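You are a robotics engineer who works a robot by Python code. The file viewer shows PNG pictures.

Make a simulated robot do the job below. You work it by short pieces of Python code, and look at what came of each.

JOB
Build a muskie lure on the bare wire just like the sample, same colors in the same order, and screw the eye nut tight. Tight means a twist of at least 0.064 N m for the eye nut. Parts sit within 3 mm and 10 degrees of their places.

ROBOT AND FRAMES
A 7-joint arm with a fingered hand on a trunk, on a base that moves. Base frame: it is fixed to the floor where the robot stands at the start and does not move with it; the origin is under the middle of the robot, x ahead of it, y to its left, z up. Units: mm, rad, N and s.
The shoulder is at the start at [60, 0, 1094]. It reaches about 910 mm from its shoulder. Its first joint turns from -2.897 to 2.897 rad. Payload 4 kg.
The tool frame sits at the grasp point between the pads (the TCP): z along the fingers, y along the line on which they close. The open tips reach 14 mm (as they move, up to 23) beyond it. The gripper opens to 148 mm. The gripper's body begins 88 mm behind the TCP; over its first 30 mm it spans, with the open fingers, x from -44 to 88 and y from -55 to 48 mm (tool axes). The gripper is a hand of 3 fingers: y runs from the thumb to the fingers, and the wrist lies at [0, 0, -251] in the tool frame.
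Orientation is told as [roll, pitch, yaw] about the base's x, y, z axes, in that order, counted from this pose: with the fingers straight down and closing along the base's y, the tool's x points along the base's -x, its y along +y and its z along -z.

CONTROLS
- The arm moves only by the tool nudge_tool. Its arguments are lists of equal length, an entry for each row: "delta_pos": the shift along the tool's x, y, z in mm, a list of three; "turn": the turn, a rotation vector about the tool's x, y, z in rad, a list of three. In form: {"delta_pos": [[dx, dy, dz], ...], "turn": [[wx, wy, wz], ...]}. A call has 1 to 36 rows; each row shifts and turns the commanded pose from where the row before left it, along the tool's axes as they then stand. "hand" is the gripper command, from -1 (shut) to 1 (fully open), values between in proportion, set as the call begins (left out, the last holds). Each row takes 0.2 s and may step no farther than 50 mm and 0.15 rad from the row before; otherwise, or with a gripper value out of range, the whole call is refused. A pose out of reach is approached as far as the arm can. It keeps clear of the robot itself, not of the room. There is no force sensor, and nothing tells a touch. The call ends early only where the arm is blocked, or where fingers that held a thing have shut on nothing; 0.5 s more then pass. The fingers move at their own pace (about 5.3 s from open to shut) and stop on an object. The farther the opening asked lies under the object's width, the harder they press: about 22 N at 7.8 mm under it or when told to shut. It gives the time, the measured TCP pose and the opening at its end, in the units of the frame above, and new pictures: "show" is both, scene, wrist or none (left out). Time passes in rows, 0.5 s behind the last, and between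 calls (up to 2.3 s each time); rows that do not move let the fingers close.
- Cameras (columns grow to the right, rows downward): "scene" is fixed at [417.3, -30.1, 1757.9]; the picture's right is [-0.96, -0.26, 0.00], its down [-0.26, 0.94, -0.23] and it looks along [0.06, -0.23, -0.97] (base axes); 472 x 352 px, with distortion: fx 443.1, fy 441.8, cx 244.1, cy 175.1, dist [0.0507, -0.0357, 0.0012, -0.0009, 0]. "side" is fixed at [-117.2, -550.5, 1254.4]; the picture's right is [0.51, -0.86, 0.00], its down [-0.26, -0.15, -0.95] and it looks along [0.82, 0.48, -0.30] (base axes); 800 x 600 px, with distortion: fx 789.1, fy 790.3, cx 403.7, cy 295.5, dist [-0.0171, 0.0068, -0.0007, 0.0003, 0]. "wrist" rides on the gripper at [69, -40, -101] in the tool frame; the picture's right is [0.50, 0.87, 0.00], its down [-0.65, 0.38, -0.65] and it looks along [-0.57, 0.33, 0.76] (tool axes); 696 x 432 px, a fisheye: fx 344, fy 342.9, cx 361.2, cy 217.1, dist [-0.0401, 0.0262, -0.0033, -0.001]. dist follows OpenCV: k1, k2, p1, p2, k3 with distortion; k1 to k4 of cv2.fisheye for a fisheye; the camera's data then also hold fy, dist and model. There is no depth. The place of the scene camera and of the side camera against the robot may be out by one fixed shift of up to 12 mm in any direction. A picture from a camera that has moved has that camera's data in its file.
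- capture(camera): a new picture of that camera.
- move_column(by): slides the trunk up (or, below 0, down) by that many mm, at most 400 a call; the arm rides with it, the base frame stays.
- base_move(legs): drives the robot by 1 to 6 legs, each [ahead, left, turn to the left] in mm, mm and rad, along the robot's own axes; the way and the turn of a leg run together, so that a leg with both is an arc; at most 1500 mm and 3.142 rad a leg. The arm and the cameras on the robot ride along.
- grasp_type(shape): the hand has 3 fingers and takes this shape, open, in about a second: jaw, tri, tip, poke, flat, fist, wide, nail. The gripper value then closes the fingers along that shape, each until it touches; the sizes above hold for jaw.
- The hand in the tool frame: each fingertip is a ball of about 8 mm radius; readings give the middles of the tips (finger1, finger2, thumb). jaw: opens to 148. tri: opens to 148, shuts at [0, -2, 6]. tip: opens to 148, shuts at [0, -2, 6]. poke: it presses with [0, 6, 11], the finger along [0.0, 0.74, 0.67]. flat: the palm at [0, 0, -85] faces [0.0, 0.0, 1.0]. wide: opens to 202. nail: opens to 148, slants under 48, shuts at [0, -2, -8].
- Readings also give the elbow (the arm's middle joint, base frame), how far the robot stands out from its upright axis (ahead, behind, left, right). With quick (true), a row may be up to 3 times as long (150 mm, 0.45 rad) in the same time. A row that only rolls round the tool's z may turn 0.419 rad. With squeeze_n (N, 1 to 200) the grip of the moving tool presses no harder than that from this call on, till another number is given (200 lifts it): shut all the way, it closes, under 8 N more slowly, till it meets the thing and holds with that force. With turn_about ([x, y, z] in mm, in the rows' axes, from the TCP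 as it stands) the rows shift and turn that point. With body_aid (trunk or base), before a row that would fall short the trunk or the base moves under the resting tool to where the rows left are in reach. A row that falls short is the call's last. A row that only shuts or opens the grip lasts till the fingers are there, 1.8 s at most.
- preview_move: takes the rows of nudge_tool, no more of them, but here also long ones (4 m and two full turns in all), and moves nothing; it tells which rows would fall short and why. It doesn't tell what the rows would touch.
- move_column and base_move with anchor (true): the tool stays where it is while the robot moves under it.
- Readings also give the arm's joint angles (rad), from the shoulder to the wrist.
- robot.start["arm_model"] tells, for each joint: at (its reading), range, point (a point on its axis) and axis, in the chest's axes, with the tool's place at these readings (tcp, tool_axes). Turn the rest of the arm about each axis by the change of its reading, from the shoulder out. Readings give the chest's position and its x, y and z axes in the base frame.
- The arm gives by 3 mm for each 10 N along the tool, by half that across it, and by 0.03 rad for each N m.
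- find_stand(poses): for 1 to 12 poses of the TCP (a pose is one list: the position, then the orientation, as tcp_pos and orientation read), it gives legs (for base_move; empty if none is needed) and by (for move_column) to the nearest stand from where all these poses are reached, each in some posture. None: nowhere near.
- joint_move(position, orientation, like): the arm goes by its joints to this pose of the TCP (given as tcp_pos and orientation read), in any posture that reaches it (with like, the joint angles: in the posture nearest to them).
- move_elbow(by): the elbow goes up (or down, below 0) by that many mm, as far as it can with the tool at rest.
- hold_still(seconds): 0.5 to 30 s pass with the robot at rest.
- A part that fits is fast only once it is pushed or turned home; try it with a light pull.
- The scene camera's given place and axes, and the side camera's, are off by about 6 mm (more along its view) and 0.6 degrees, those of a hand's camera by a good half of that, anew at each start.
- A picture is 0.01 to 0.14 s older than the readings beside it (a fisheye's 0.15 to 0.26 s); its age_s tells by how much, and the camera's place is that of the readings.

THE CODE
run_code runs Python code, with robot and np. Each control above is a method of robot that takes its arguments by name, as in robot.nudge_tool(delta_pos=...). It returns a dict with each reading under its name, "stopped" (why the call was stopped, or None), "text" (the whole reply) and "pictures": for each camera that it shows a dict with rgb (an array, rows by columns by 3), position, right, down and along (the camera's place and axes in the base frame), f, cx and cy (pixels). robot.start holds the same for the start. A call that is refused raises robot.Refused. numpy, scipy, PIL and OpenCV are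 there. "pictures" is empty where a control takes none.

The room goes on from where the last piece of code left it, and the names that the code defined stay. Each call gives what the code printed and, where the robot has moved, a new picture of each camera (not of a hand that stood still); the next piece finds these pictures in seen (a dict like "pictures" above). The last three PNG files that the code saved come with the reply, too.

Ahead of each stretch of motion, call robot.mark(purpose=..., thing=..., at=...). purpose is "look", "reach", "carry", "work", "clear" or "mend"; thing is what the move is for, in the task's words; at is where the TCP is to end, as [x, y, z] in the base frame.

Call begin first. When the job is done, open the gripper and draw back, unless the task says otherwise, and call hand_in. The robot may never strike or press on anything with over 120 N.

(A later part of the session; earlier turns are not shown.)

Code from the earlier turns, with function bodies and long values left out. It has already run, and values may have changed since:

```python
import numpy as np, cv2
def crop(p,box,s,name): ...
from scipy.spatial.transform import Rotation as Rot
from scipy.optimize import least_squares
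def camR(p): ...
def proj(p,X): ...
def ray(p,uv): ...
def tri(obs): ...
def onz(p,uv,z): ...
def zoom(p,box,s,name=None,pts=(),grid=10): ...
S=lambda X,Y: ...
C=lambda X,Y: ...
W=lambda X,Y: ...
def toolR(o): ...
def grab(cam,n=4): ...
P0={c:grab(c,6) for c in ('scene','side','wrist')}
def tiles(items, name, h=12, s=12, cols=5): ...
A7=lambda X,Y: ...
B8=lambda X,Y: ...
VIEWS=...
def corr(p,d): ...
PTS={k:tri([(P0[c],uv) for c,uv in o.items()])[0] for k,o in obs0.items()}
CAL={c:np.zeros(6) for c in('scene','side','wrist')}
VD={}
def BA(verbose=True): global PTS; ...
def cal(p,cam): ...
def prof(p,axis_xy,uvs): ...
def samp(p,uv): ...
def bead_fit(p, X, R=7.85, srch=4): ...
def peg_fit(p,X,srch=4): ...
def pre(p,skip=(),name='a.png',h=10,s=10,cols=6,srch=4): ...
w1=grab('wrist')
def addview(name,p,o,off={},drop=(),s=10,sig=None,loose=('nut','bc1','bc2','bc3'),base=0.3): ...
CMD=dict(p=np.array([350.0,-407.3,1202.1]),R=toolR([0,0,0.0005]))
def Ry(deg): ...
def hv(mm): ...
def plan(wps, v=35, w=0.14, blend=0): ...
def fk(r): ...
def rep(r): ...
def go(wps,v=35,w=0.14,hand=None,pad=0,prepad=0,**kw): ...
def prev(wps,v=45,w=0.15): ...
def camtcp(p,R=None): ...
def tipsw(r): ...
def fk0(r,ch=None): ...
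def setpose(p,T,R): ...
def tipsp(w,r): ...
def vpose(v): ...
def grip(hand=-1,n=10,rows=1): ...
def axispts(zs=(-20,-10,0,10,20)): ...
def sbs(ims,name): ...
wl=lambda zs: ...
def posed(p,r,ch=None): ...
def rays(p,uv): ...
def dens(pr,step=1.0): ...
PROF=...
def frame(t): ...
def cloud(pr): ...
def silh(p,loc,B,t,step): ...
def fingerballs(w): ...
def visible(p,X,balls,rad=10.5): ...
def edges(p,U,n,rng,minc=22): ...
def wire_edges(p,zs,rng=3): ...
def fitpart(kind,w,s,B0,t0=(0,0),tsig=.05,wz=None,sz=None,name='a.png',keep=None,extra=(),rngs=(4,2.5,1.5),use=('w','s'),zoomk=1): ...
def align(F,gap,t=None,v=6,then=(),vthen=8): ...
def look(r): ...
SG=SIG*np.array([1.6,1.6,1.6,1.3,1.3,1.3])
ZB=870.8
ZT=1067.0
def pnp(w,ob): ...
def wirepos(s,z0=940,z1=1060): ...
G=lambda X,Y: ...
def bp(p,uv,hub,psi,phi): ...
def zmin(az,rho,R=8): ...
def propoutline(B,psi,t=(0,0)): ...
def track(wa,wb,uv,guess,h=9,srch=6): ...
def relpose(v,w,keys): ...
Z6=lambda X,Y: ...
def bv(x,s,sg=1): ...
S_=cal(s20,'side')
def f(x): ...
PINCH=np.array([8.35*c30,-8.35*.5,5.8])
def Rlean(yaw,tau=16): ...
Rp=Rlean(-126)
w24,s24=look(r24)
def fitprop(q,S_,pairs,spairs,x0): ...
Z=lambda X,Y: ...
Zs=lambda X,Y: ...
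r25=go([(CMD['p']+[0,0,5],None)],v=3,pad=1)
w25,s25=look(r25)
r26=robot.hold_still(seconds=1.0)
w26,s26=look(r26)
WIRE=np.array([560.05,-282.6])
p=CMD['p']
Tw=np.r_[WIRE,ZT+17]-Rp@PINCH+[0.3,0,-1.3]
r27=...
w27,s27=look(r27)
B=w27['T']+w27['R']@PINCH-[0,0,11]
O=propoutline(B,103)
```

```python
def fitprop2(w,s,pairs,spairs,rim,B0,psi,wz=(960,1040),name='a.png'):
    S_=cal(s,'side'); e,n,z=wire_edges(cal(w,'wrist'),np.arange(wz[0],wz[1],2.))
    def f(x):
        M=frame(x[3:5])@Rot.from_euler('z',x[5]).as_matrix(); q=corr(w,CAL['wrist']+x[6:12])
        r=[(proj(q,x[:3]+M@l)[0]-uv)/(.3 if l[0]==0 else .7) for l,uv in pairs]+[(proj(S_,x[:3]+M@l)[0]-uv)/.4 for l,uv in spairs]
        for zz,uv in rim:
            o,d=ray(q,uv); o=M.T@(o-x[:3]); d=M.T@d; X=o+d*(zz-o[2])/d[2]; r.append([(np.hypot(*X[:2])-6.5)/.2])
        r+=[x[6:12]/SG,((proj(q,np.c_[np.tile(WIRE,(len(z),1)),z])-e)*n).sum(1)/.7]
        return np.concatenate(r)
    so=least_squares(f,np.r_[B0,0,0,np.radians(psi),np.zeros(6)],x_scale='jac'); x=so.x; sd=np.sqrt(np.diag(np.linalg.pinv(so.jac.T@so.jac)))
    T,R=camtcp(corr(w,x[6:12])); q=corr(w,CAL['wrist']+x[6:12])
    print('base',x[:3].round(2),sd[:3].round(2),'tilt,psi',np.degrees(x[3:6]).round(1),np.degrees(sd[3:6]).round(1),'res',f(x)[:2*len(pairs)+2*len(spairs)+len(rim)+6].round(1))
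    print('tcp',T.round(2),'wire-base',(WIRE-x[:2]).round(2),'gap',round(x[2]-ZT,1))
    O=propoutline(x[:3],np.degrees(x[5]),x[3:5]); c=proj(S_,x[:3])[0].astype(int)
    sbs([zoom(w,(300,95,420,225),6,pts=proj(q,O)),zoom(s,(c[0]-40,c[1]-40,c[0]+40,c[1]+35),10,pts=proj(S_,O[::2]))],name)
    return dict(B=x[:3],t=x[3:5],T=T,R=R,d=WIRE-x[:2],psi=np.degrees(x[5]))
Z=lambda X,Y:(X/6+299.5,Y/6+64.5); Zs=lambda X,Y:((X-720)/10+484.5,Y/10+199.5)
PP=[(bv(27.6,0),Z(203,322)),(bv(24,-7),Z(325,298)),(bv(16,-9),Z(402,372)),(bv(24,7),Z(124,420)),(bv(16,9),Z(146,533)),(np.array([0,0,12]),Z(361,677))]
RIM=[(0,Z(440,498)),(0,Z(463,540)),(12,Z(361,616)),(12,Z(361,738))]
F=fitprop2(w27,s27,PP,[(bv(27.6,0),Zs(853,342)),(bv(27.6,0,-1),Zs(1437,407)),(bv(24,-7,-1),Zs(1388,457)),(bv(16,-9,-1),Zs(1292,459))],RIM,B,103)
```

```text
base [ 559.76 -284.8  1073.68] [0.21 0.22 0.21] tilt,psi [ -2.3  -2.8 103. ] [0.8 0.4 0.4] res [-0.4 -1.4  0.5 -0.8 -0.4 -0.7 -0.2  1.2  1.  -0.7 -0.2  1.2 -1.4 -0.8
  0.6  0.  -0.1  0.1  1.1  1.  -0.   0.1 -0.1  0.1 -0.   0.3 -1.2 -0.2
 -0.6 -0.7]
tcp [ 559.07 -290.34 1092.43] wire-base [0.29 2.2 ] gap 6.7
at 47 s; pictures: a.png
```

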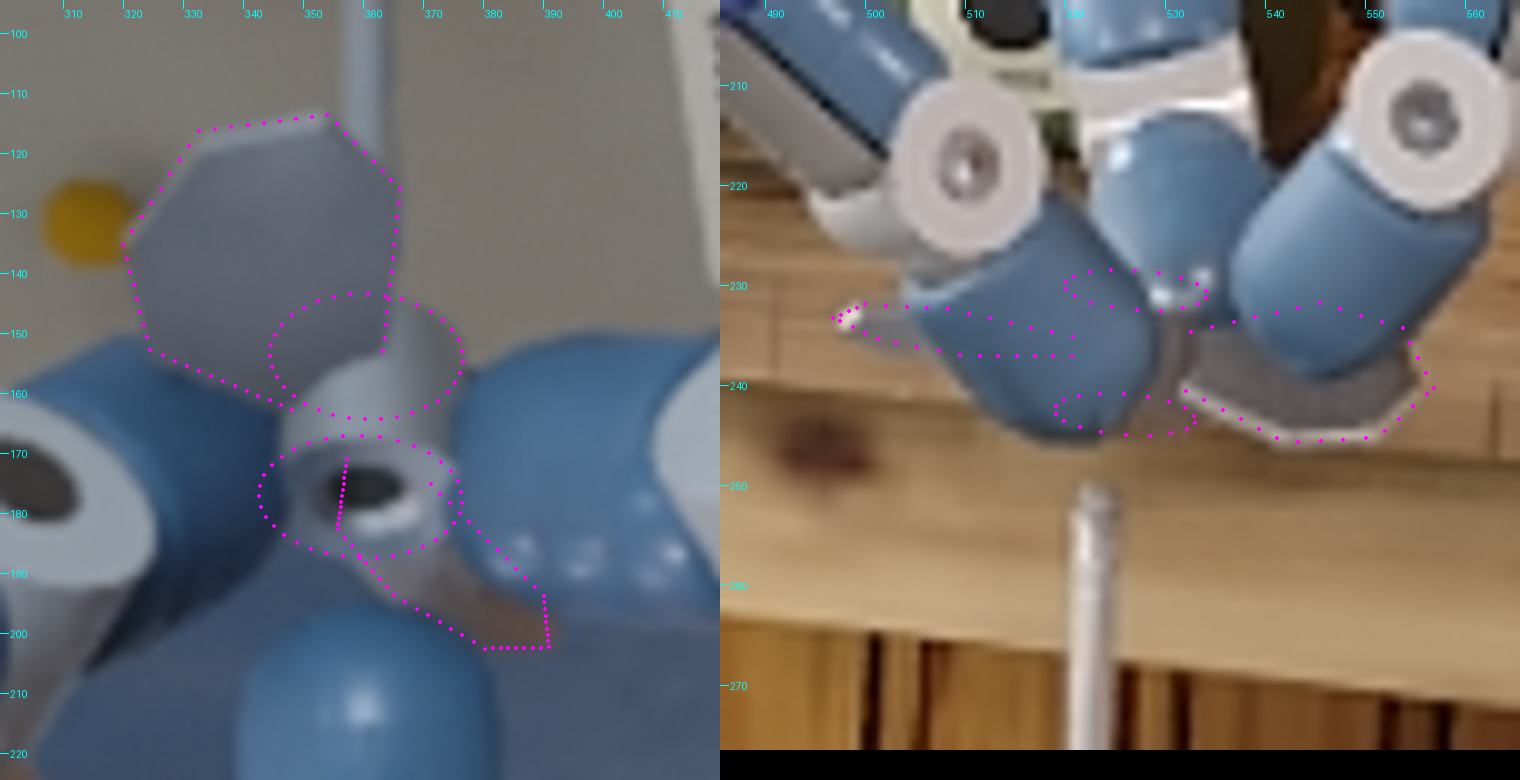

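```python
r28=align(F,1.8,t=(-1.6,-2.5)); w28,s28=look(r28)
def retrack(pairs,pa,pb,guess=lambda l,uv:uv,h=5,srch=4):
    out=[]
    for l,uv in pairs:
        u,m=track(pa,pb,uv,guess(l,uv),h,srch); print(np.round(u-uv,1),round(m,2),end='; ')
        if m>.7: out.append((l,u))
    print(); return out
SP=[(bv(27.6,0),Zs(853,342)),(bv(27.6,0,-1),Zs(1437,407)),(bv(24,-7,-1),Zs(1388,457)),(bv(16,-9,-1),Zs(1292,459))]
Rz=Rot.from_euler('z',103,degrees=True).as_matrix()
PP2=retrack(PP,w27,w28); SP2=retrack(SP,s27,s28,lambda l,uv:proj(S_,np.r_[WIRE,ZT+1.8]+Rz@l)[0],h=3,srch=3)
F=fitprop2(w28,s28,PP2,SP2,[(z,np.array(uv)+PP2[-1][1]-PP[-1][1]) for z,uv in RIM],np.r_[WIRE,ZT+2],103,wz=(960,1034))
```

```text
t 47.7 stopped None | cmd [ 560.5 -286.  1085.9] tcp [560.6, -286.3, 1088.0] [0.146, -0.292, -2.214] fk [ 561.  -285.8 1087.3]
  open 14.4 [[12.4, 8.0, 4.7], [-8.7, 5.2, 3.9], [-0.5, -14.2, 5.1]] q [-0.792, 0.567, -1.227, 1.635, 0.223, 1.237, 0.197] elbow [284.7, -64.5, 1367.7] chest [67.4, -175.7, 1092.9]
[ 1.6 -0.2] 0.87; [-0.2 -0.2] 0.87; [0.  0.6] 0.98; [ 3. -4.] 0.82; [-0.2  0.4] 0.97; [-0.6  0.6] 0.99; 
[-2.1  4.4] 0.58; [-3.4  2.4] 0.91; [-4.1  2.7] 0.75; [-2.8  3.3] 0.83; 
base [ 560.22 -281.73 1069.13] [0.22 0.25 0.37] tilt,psi [ -0.8   1.2 101.7] [0.9 0.7 0.5] res [-0.5 -2.2  2.6 -0.5  0.5 -0.8 -3.   5.3  1.8 -2.3 -0.5  0.7 -0.1  0.4
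  1.3 -0.3 -0.7  0.1  0.4 -0.1 -1.3 -0.4 -0.2 -0.  -1.3  0.1 -0.3 -0.4]
tcp [ 560.39 -285.73 1088.22] wire-base [-0.17 -0.87] gap 2.1
at 48 s; pictures: scene, wrist, side, a.png
```

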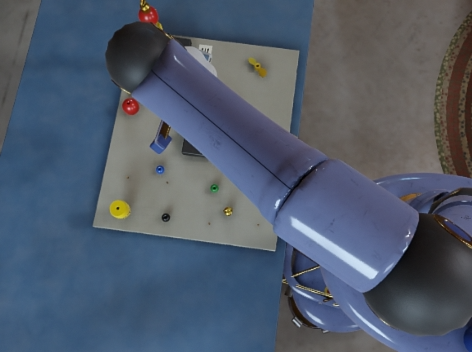

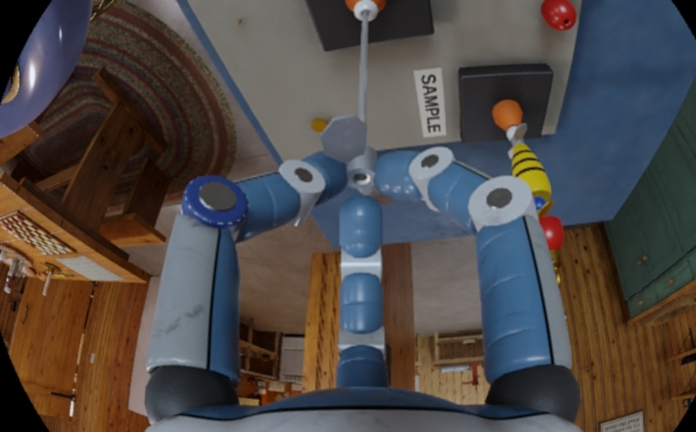

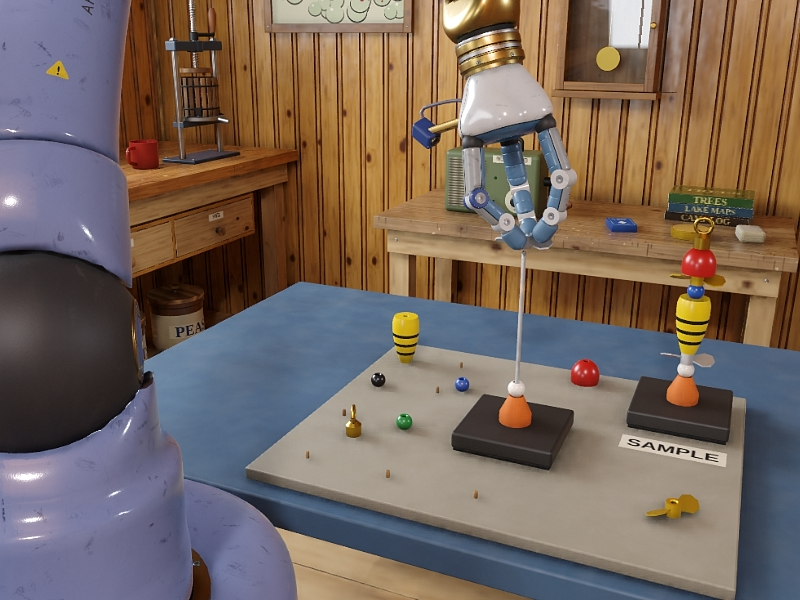

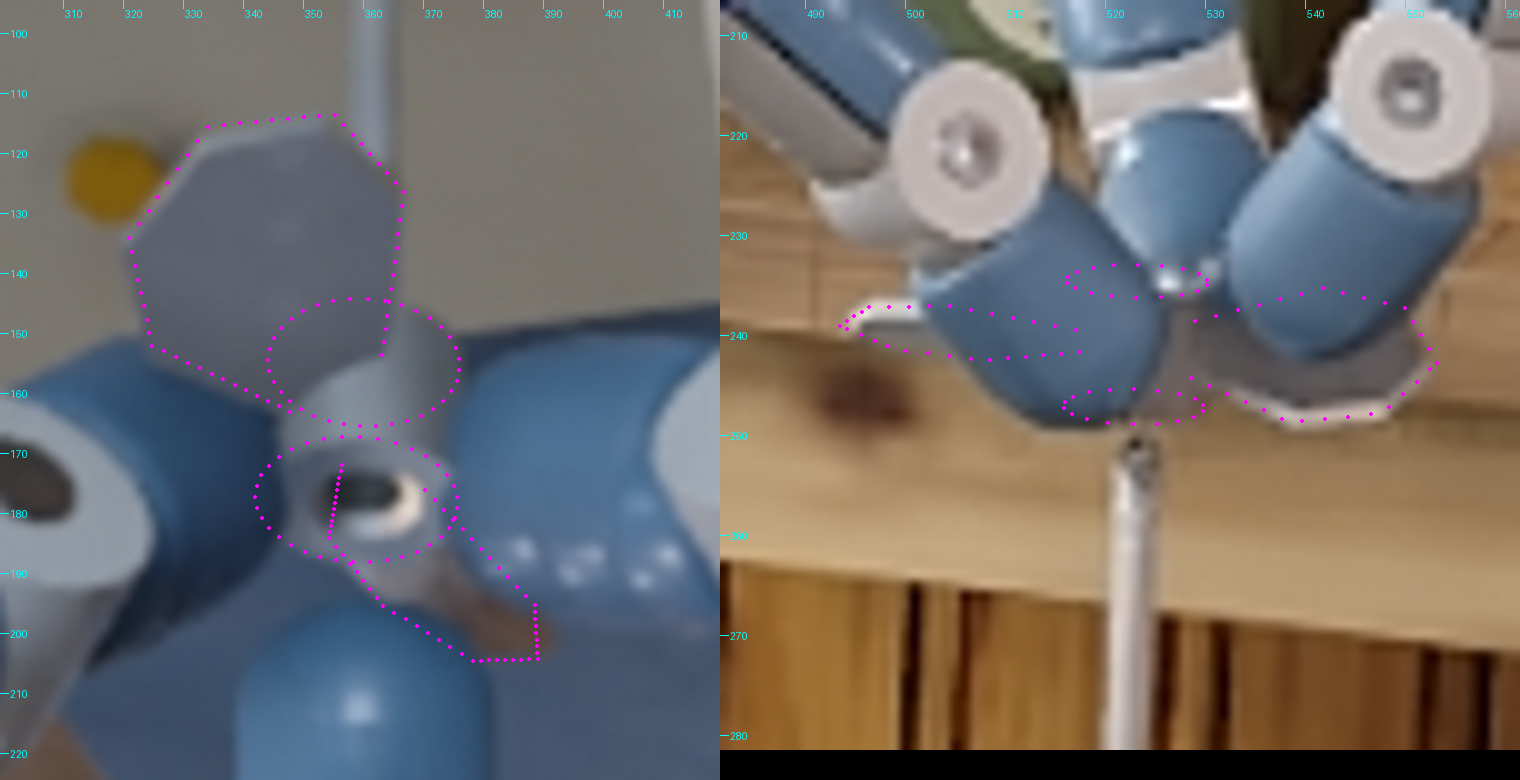

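```python
r29=go([(CMD['p']+[-.3,-.65,-1.5],None),(CMD['p']+[-.3,-.65,-10],None)],v=[1.7,3],pad=1); w29,s29=look(r29)
sbs([zoom(w29,(300,95,420,225),6),zoom(s29,(483,210,563,285),10)],'a.png')
```

```text
t 49.2 stopped None | cmd [ 560.2 -286.6 1075.9] tcp [560.4, -288.0, 1077.0] [0.146, -0.292, -2.214] fk [ 560.3 -285.8 1076.2]
  open 14.4 [[12.4, 8.0, 4.7], [-8.7, 5.2, 3.9], [-0.5, -14.2, 5.1]] q [-0.789, 0.574, -1.216, 1.66, 0.23, 1.208, 0.197] elbow [287.1, -60.6, 1371.0] chest [67.4, -175.7, 1092.9]
at 49 s; pictures: scene, wrist, side, a.png
```

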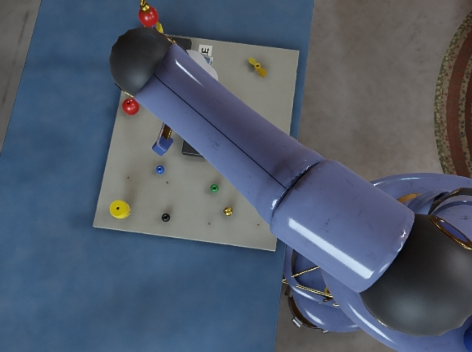

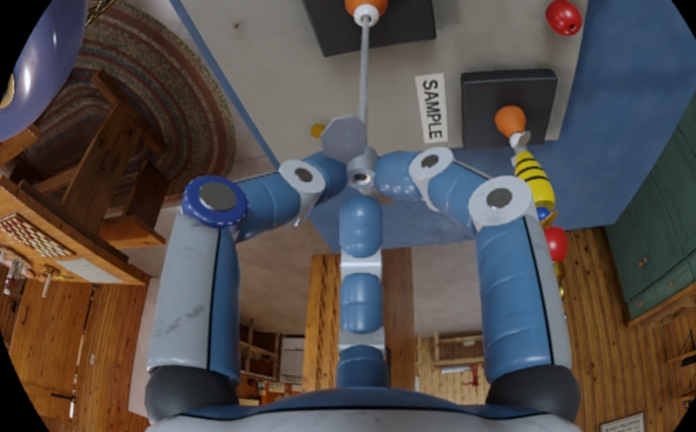

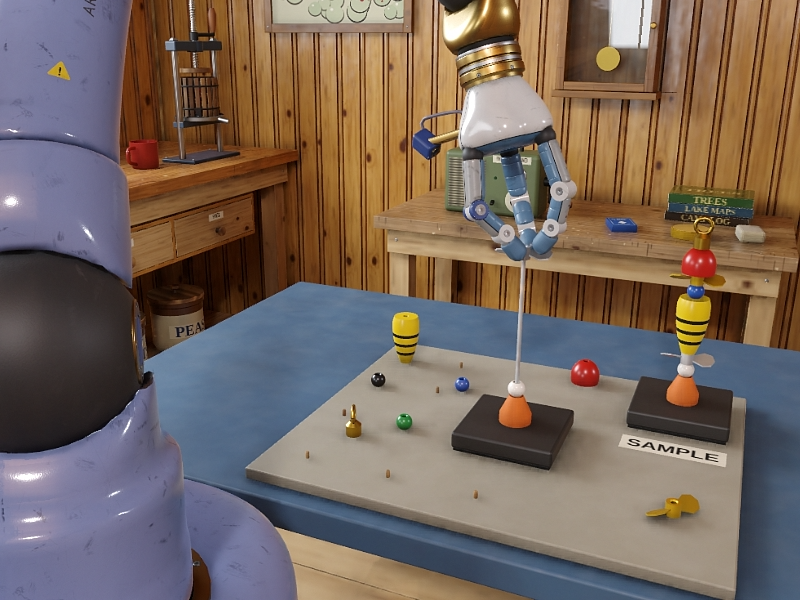

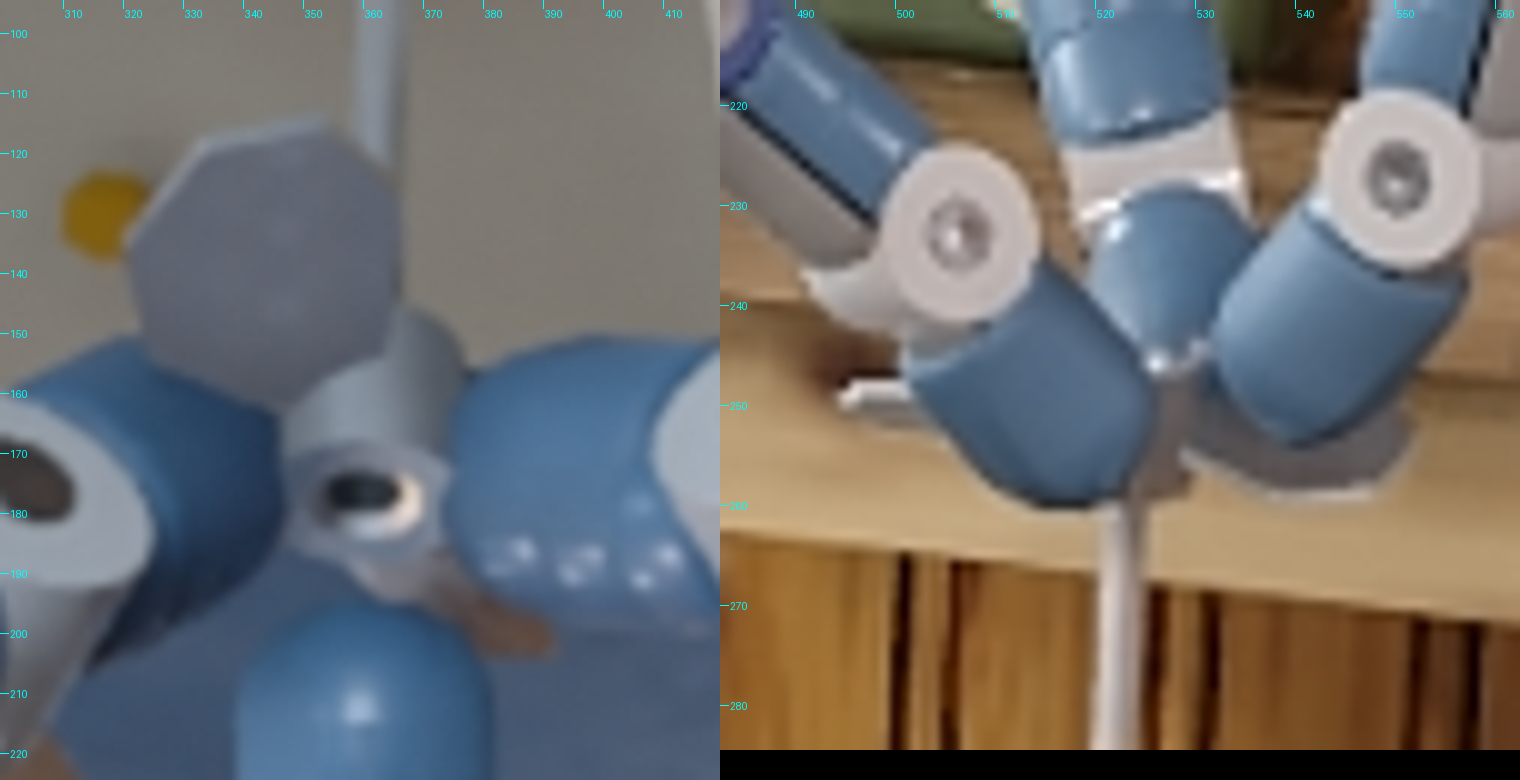

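```python
Fs=fitpart('cone',w29,P0['side'],np.array([696.5,-416,890.5]),tsig=.005,name='b.png')
SA=Fs['B'][:2]
Os=np.r_[propoutline(np.r_[SA,890.6+28+14.4],97.3),propoutline(np.r_[SA,890.6+28+14.4+12+60+14.4],97.3)]
sbs([zoom(P0['side'],(650,260,740,380),8,pts=proj(S_,Os[::2])),zoom(w1,(205,225,275,315),10,pts=proj(corr(VIEWS['w1']['p'],CAL['wrist']+VD['w1']),Os[::2]))],'a.png')
```

```text
n {'w': 39, 's': 88} base [ 698.32 -416.73  890.28] +- [1.29 0.22 0.57] tilt deg [-0.  0.] +- [0.3 0.3] bias [ 0.13 -0.04]
  tcp [ 560.28 -287.64 1076.76] base-tcp [ 138.03 -129.08 -186.48] wire [ 560.05 -282.6 ] wire-base [-138.27  134.13] gap -176.7
at 49 s; pictures: b.png, a.png
```

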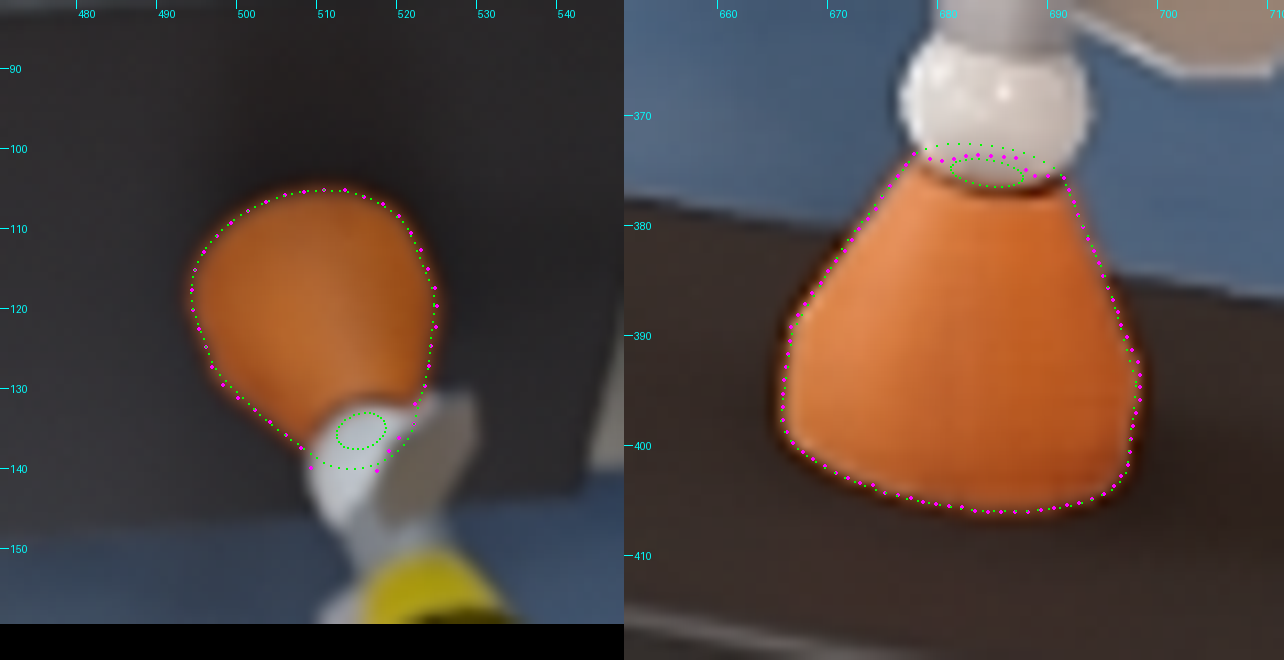

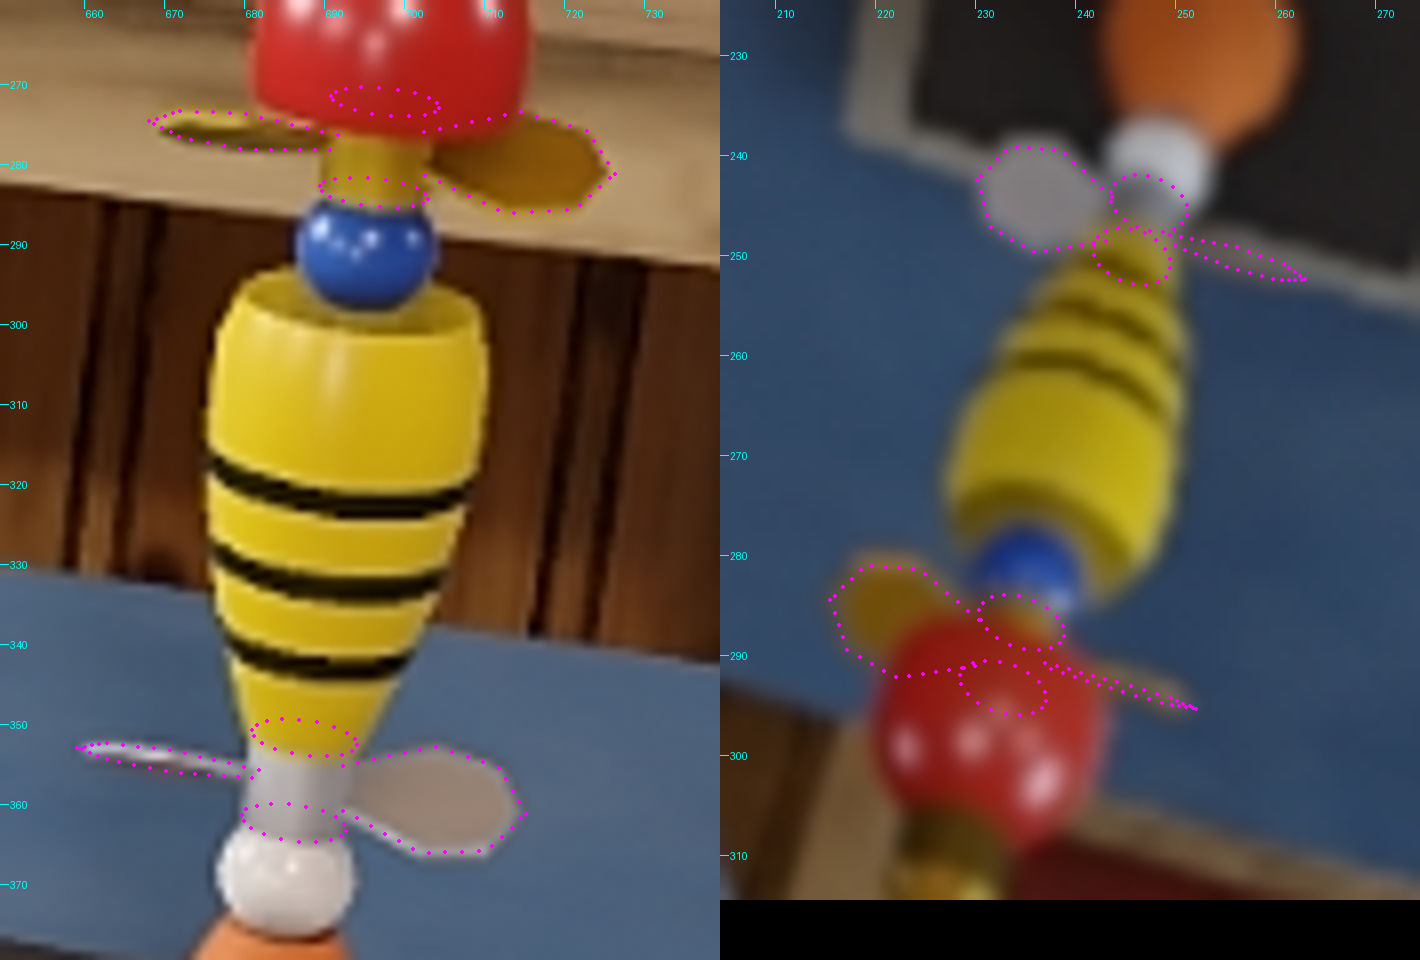

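```python
def about(deg,dz,c=None,p=None,R=None):
    c=np.r_[WIRE if c is None else c,0]; M=Rot.from_euler('z',deg,degrees=True).as_matrix(); p=CMD['p'] if p is None else p; R=CMD['R'] if R is None else R
    return (c+M@(p-c)+[0,0,dz],M@R)
robot.mark(purpose='carry',thing='silver prop',at=[560,-287,1005])
r30=go([about(-1,-14),about(-5,-71)],v=[7,12]); w30,s30=look(r30)
robot.mark(purpose='clear',thing='silver prop',at=[560,-287,1005])
r31=grip(hv(34),10); w31,s31=look(r31)
Os=propoutline(np.r_[WIRE,890.5+28+14.4],97.3)
sbs([zoom(s30,(460,220,590,440),4),zoom(s31,(460,220,590,440),4,pts=proj(S_,Os[::4]))],'a.png')
```

```text
t 51.2 stopped None | cmd [ 559.8 -286.6 1004.9] tcp [560.6, -286.8, 1005.8] [0.145, -0.29, -2.302] fk [ 560.1 -287.6 1006.6]
  open 14.4 [[12.4, 8.0, 4.7], [-8.7, 5.2, 3.9], [-0.5, -14.2, 5.1]] q [-0.738, 0.688, -1.152, 1.754, 0.337, 1.073, 0.241] elbow [316.3, -50.1, 1345.8] chest [67.3, -176.7, 1095.0]
t 52.5 stopped None | cmd [ 559.8 -286.6 1004.9] tcp [560.6, -286.7, 1006.0] [0.145, -0.29, -2.302] fk [ 560.1 -287.6 1006.6]
  open 31.7 [[21.3, 10.8, 6.4], [-21.1, 12.4, 6.3], [0.0, -25.3, 5.7]] q [-0.738, 0.688, -1.152, 1.754, 0.337, 1.073, 0.241] elbow [313.3, -48.7, 1345.7] chest [67.3, -176.7, 1095.0]
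at 53 s; pictures: scene, wrist, side, a.png
```

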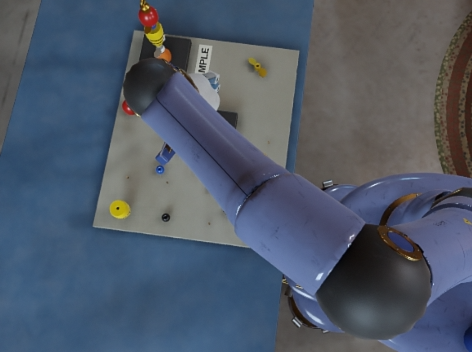

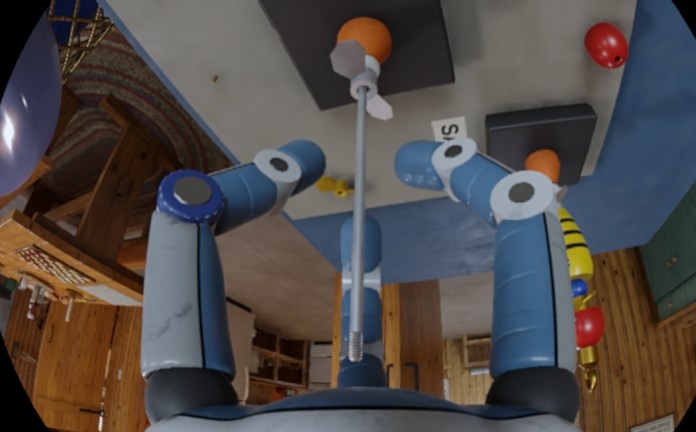

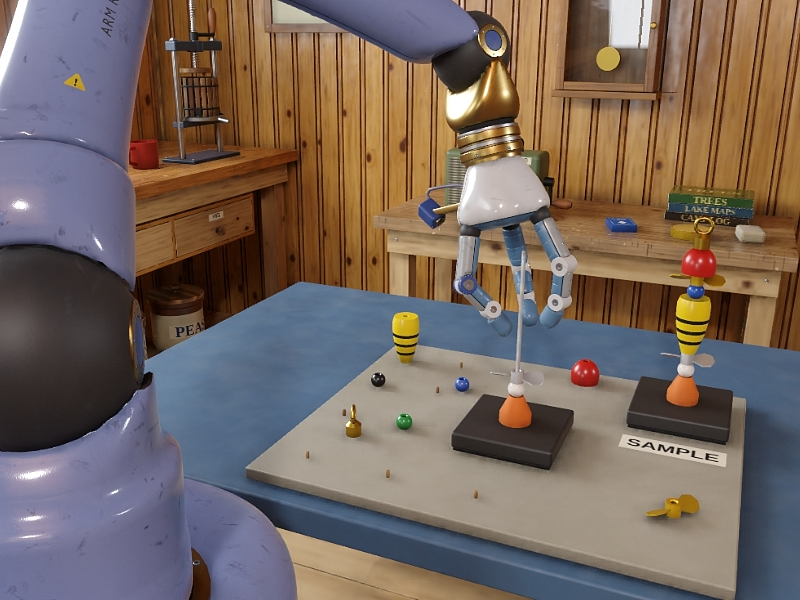

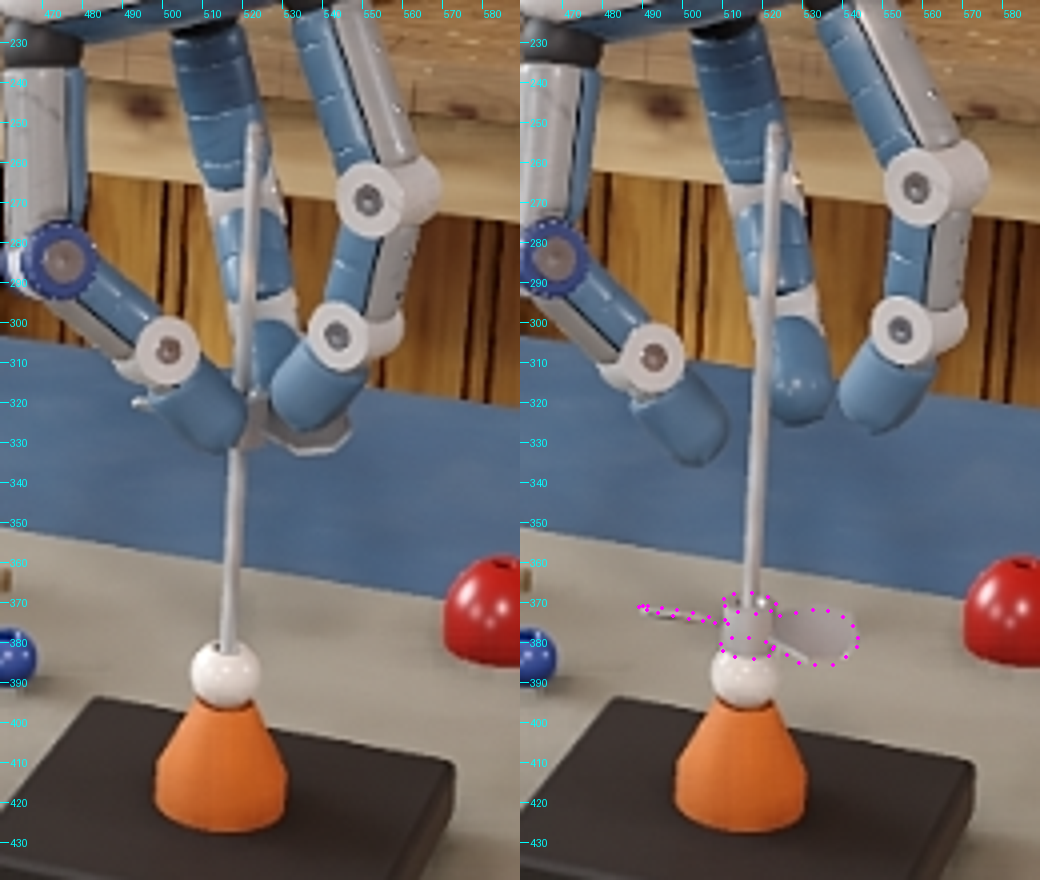

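```python
robot.mark(purpose='reach',thing='yellow body',at=[678,-87,924])
p=CMD['p']
r32=go([(p+[50,27,8],None),((668,-112,985),Ry(-120)),((677.8,-86.5,962),None),((677.8,-86.5,940),None),((677.8,-86.5,927),None)],v=[22,35,25,18,10],hand=hv(48),pad=1)
w32,s32=look(r32); print(w32['T'])
F=fitpart('body',w32,s32,np.r_[PTS['ytop'][:2],ZB],tsig=.01,extra=[('s',(0,0,60),VIEWS['side']['obs']['ytop'][0],.3)])
```

```text
t 55.5 stopped None | cmd [677.8 -86.5 927. ] tcp [676.3, -87.4, 928.2] [0.002, 0.001, -2.092] fk [677.4 -87.6 928.6]
  open 46.7 [[27.4, 16.0, 5.7], [-27.6, 15.2, 7.0], [0.3, -31.3, 6.8]] q [-0.625, 0.915, -0.812, 1.342, 0.677, 1.162, 0.271] elbow [373.5, -30.9, 1278.8] chest [67.2, -176.6, 1094.5]
[676.96598777 -88.15295835 928.10113351]
n {'w': 121, 's': 108} base [677.42 -87.98 870.82] +- [0.9  0.54 0.39] tilt deg [0.1 1.1] +- [0.2 0.2] bias [-0.43 -0.2 ]
  tcp [676.97 -87.57 929.36] base-tcp [  0.45  -0.41 -58.55] wire [ 560.05 -282.6 ] wire-base [-117.37 -194.62] gap -196.2
at 56 s; pictures: scene, wrist, side, a.png
```

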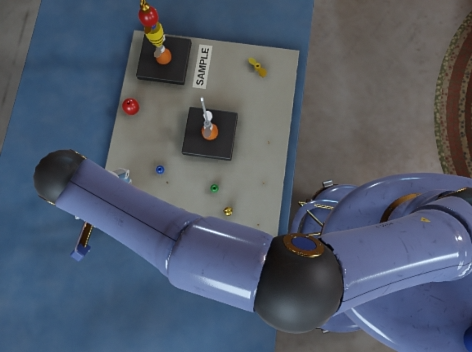

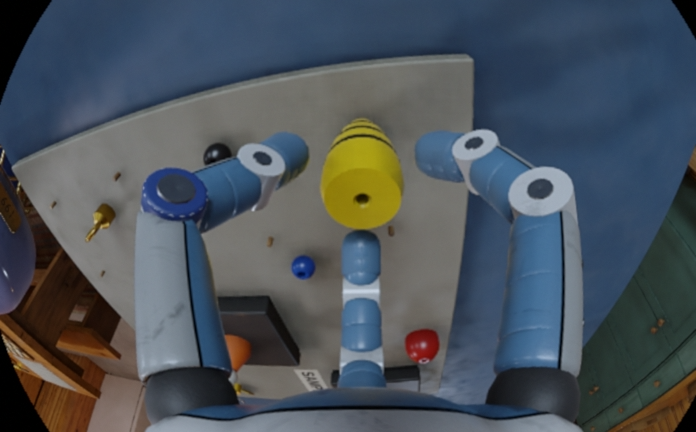

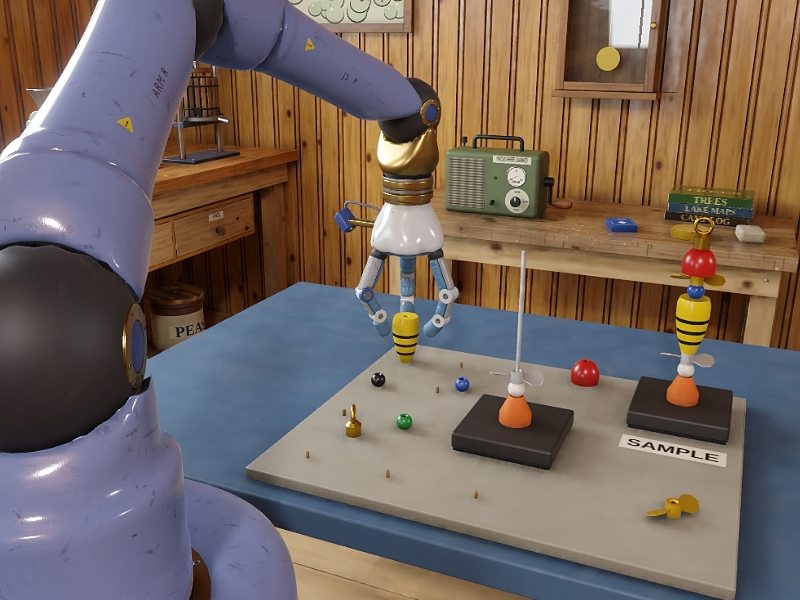

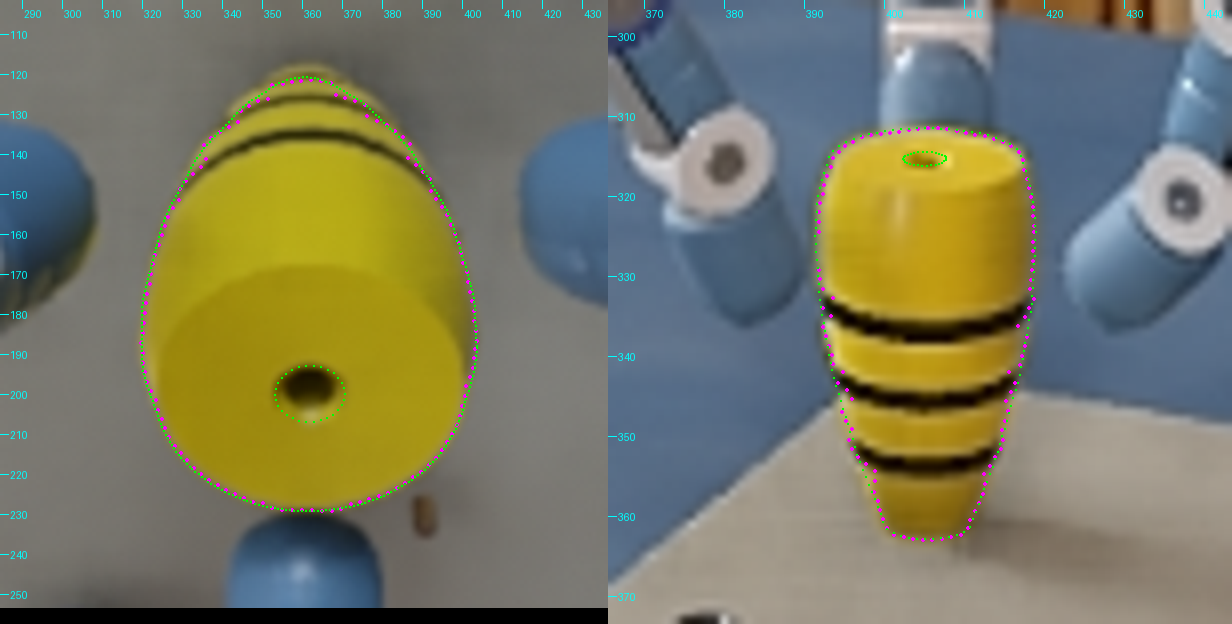

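```python
def blue(p):
    q=dict(p); q['f32']=np.repeat(p['f32'][...,2:3],3,2).copy(); return q
q=cal(w32,'wrist'); ob={'blue':bead_fit(q,PTS['blue'],R=8,srch=5)}
for k in('p2','p3','p4','p5'): ob[k]=peg_fit(q,PTS[k])+[0,.7]
T,R=pnp(w32,ob); print(T,PTS['ytop']-T)
# outline of the upright body: radius by height, from the side picture of the sample and the wrist picture
def radii(p,B,pr,t=(0,0)):
    loc=cloud(dens(pr,3)); U,n,Lc=silh(p,loc,B,t,1.); e,ok=edges(blue(p),U,n,3); X=B+Lc
    off=((e-U)*n).sum(1)*np.linalg.norm(X-p['position'],axis=1)/p['f']
    return [(z,round(float(np.median(off[ok&(abs(Lc[:,2]-z)<3)])),2)) for z in range(0,61,6) if (ok&(abs(Lc[:,2]-z)<3)).sum()>1]
print(radii(S_,np.r_[SA,890.4+54.4],PROF['body'])); print(radii(cal(P0['side'],'side'),np.r_[PTS['ytop'][:2],ZB],PROF['body'])); print(radii(cal(setpose(w32,T,R),'wrist'),np.r_[PTS['ytop'][:2],ZB],PROF['body']))
F=fitpart('body',blue(setpose(w32,T,R)),blue(s32),np.r_[PTS['ytop'][:2],ZB],tsig=.03)
```

```text
res [ 0.4 -0.  -0.2 -0.  -0.   0.2 -0.3  0.1  0.1 -0.2]
[677.3656368  -87.62049905 929.31736074] [0.48144006 0.81254939 1.52023798]
[(0, -0.31), (6, -1.2), (12, -0.39), (18, -1.14), (24, -1.12), (30, -0.02), (36, -1.03), (42, -0.11), (48, -0.28), (54, -0.06), (60, -0.21)]
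[(0, 0.21), (6, -0.47), (12, 0.18), (18, -0.43), (24, -0.24), (30, -1.89), (36, -0.32), (42, -1.7), (48, -1.91), (54, -1.82), (60, -1.95)]
[(0, -0.25), (6, -1.58), (12, -0.74), (18, 0.1), (24, -1.11), (30, -0.29), (36, -0.01), (42, -0.15), (48, -0.44), (54, -0.4), (60, -0.46)]
n {'w': 116, 's': 107} base [678.15 -87.37 869.49] +- [0.88 0.52 0.39] tilt deg [-0.1 -0.4] +- [0.2 0.2] bias [-0.29 -0.67]
  tcp [677.43 -87.29 929.91] base-tcp [  0.72  -0.08 -60.42] wire [ 560.05 -282.6 ] wire-base [-118.1  -195.23] gap -197.5
at 56 s; pictures: a.png
```

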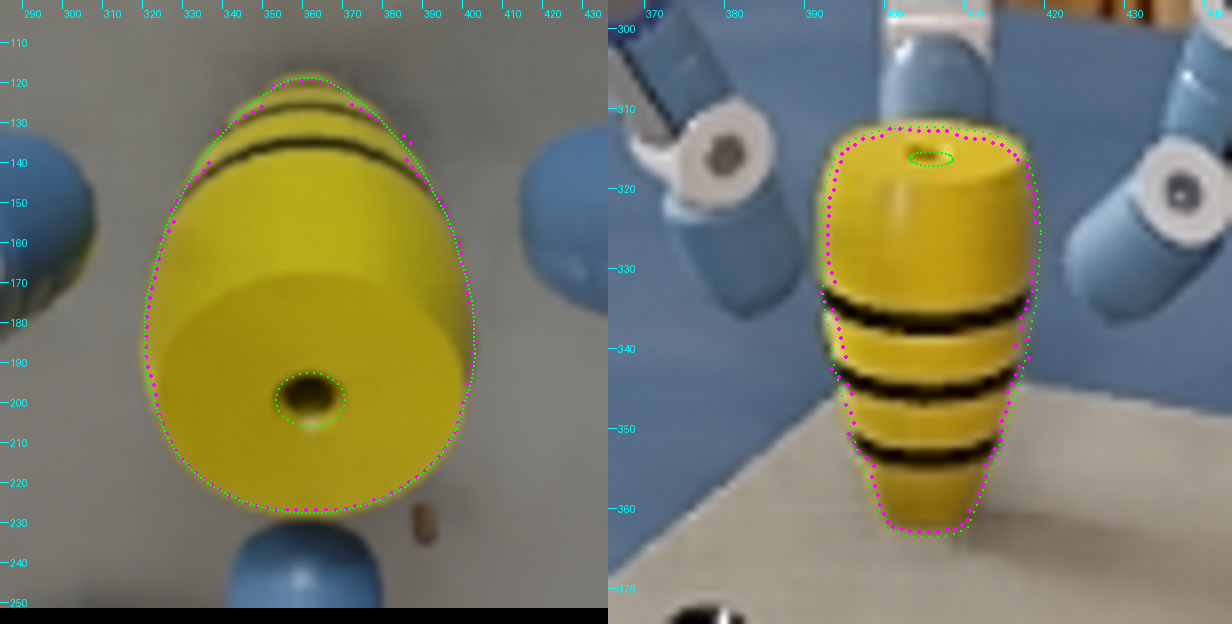

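```python
r33=go([(CMD['p']+[.5,.7,-5.5],None)],v=6,pad=1); w33,s33=look(r33)
r34=grip(-1,7.5); w34,s34=look(r34)
sbs([zoom(w33,(300,105,420,245),4,pts=axispts((-7,53))),zoom(w34,(300,105,420,245),4,pts=axispts((-7,53))),zoom(s34,(370,295,440,375),7)],'a.png')
```

```text
t 56.3 stopped None | cmd [678.3 -85.8 921.5] tcp [678.2, -86.3, 921.6] [0.002, 0.001, -2.092] fk [677.7 -86.5 922.6]
  open 46.7 [[27.4, 16.0, 5.7], [-27.6, 15.2, 7.0], [0.3, -31.3, 6.8]] q [-0.623, 0.923, -0.805, 1.344, 0.681, 1.152, 0.271] elbow [371.2, -32.3, 1275.5] chest [67.4, -176.6, 1094.5]
t 57.8 stopped None | cmd [678.3 -85.8 921.5] tcp [678.2, -86.3, 921.5] [0.002, 0.001, -2.092] fk [677.6 -86.5 922.6]
  open 27.6 [[18.5, 11.1, 5.4], [-17.9, 10.0, 4.7], [0.5, -21.6, 6.6]] q [-0.623, 0.923, -0.805, 1.344, 0.681, 1.152, 0.271] elbow [371.2, -32.3, 1275.5] chest [67.3, -176.6, 1094.5]
at 58 s; pictures: scene, wrist, side, a.png
```

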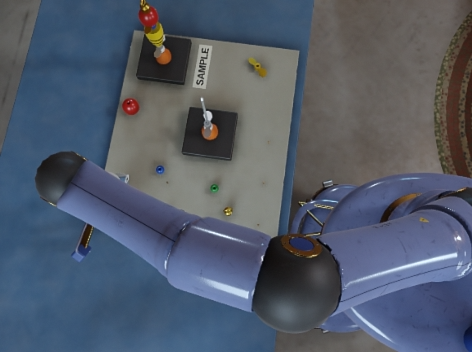

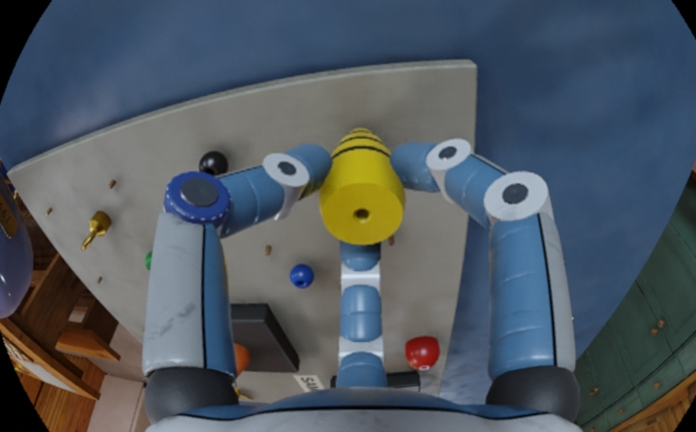

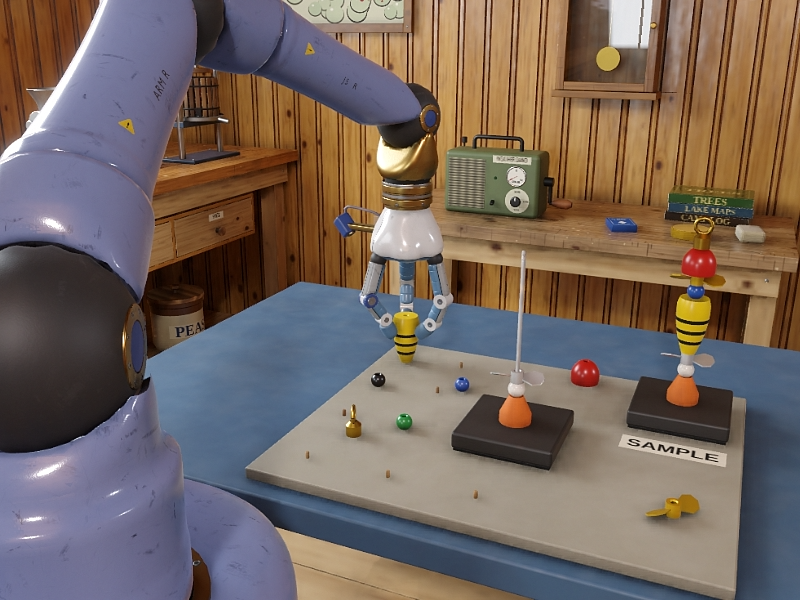

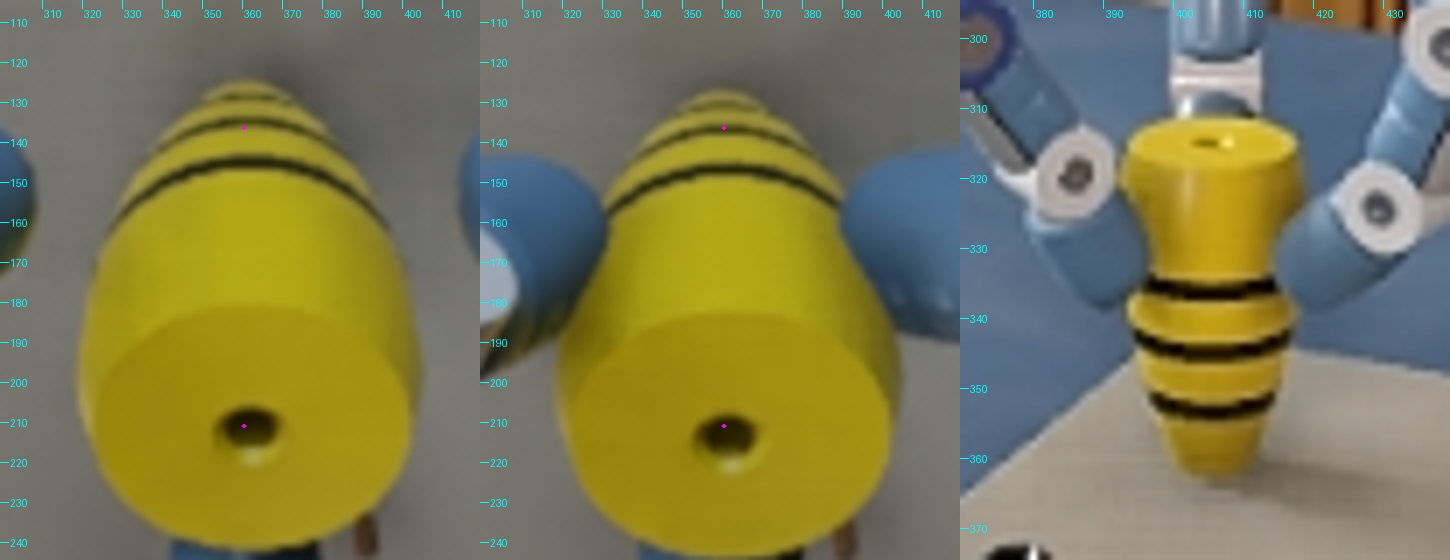

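```python
robot.mark(purpose='carry',thing='yellow body',at=[560,-282,999])
p=CMD['p']
r35=go([(p+[0,0,14],None),((610,-200,1105),None),((585,-242,1134),None),((565,-274,1134),None),((560.2,-281.6,1123),None)],v=[10,40,30,25,9],pad=1)
w35,s35=look(r35)
def nostripe(c,U,n,Lc):
    z=Lc[:,2]
    return (z>42) if c=='w' else ~((abs(z-15)<4)|(abs(z-26)<4)|(abs(z-36.5)<4))
F=fitpart('body',w35,s35,w35['T']+[0,-.7,-52],wz=(965,1052),sz=(1030,1058),keep=nostripe)
```

```text
t 60.9 stopped None | cmd [ 560.2 -281.6 1123. ] tcp [559.4, -281.7, 1123.4] [0.002, 0.001, -2.092] fk [ 559.3 -281.7 1124.8]
  open 27.6 [[18.5, 11.1, 5.4], [-18.1, 9.1, 5.6], [0.5, -20.3, 5.6]] q [-0.543, 0.415, -1.061, 1.538, 0.367, 1.401, -0.023] elbow [275.7, -127.1, 1394.7] chest [67.2, -176.7, 1094.6]
n {'w': 60, 's': 78} base [ 559.45 -282.39 1073.76] +- [0.62 0.27 0.14] tilt deg [0.4 0.4] +- [0.6 0.4] bias [-0.27  0.07]
  tcp [ 559.16 -281.38 1124.41] base-tcp [  0.28  -1.01 -50.65] wire [ 560.12 -282.74] wire-base [ 0.67 -0.35] gap 6.8
at 61 s; pictures: scene, wrist, side, a.png
```

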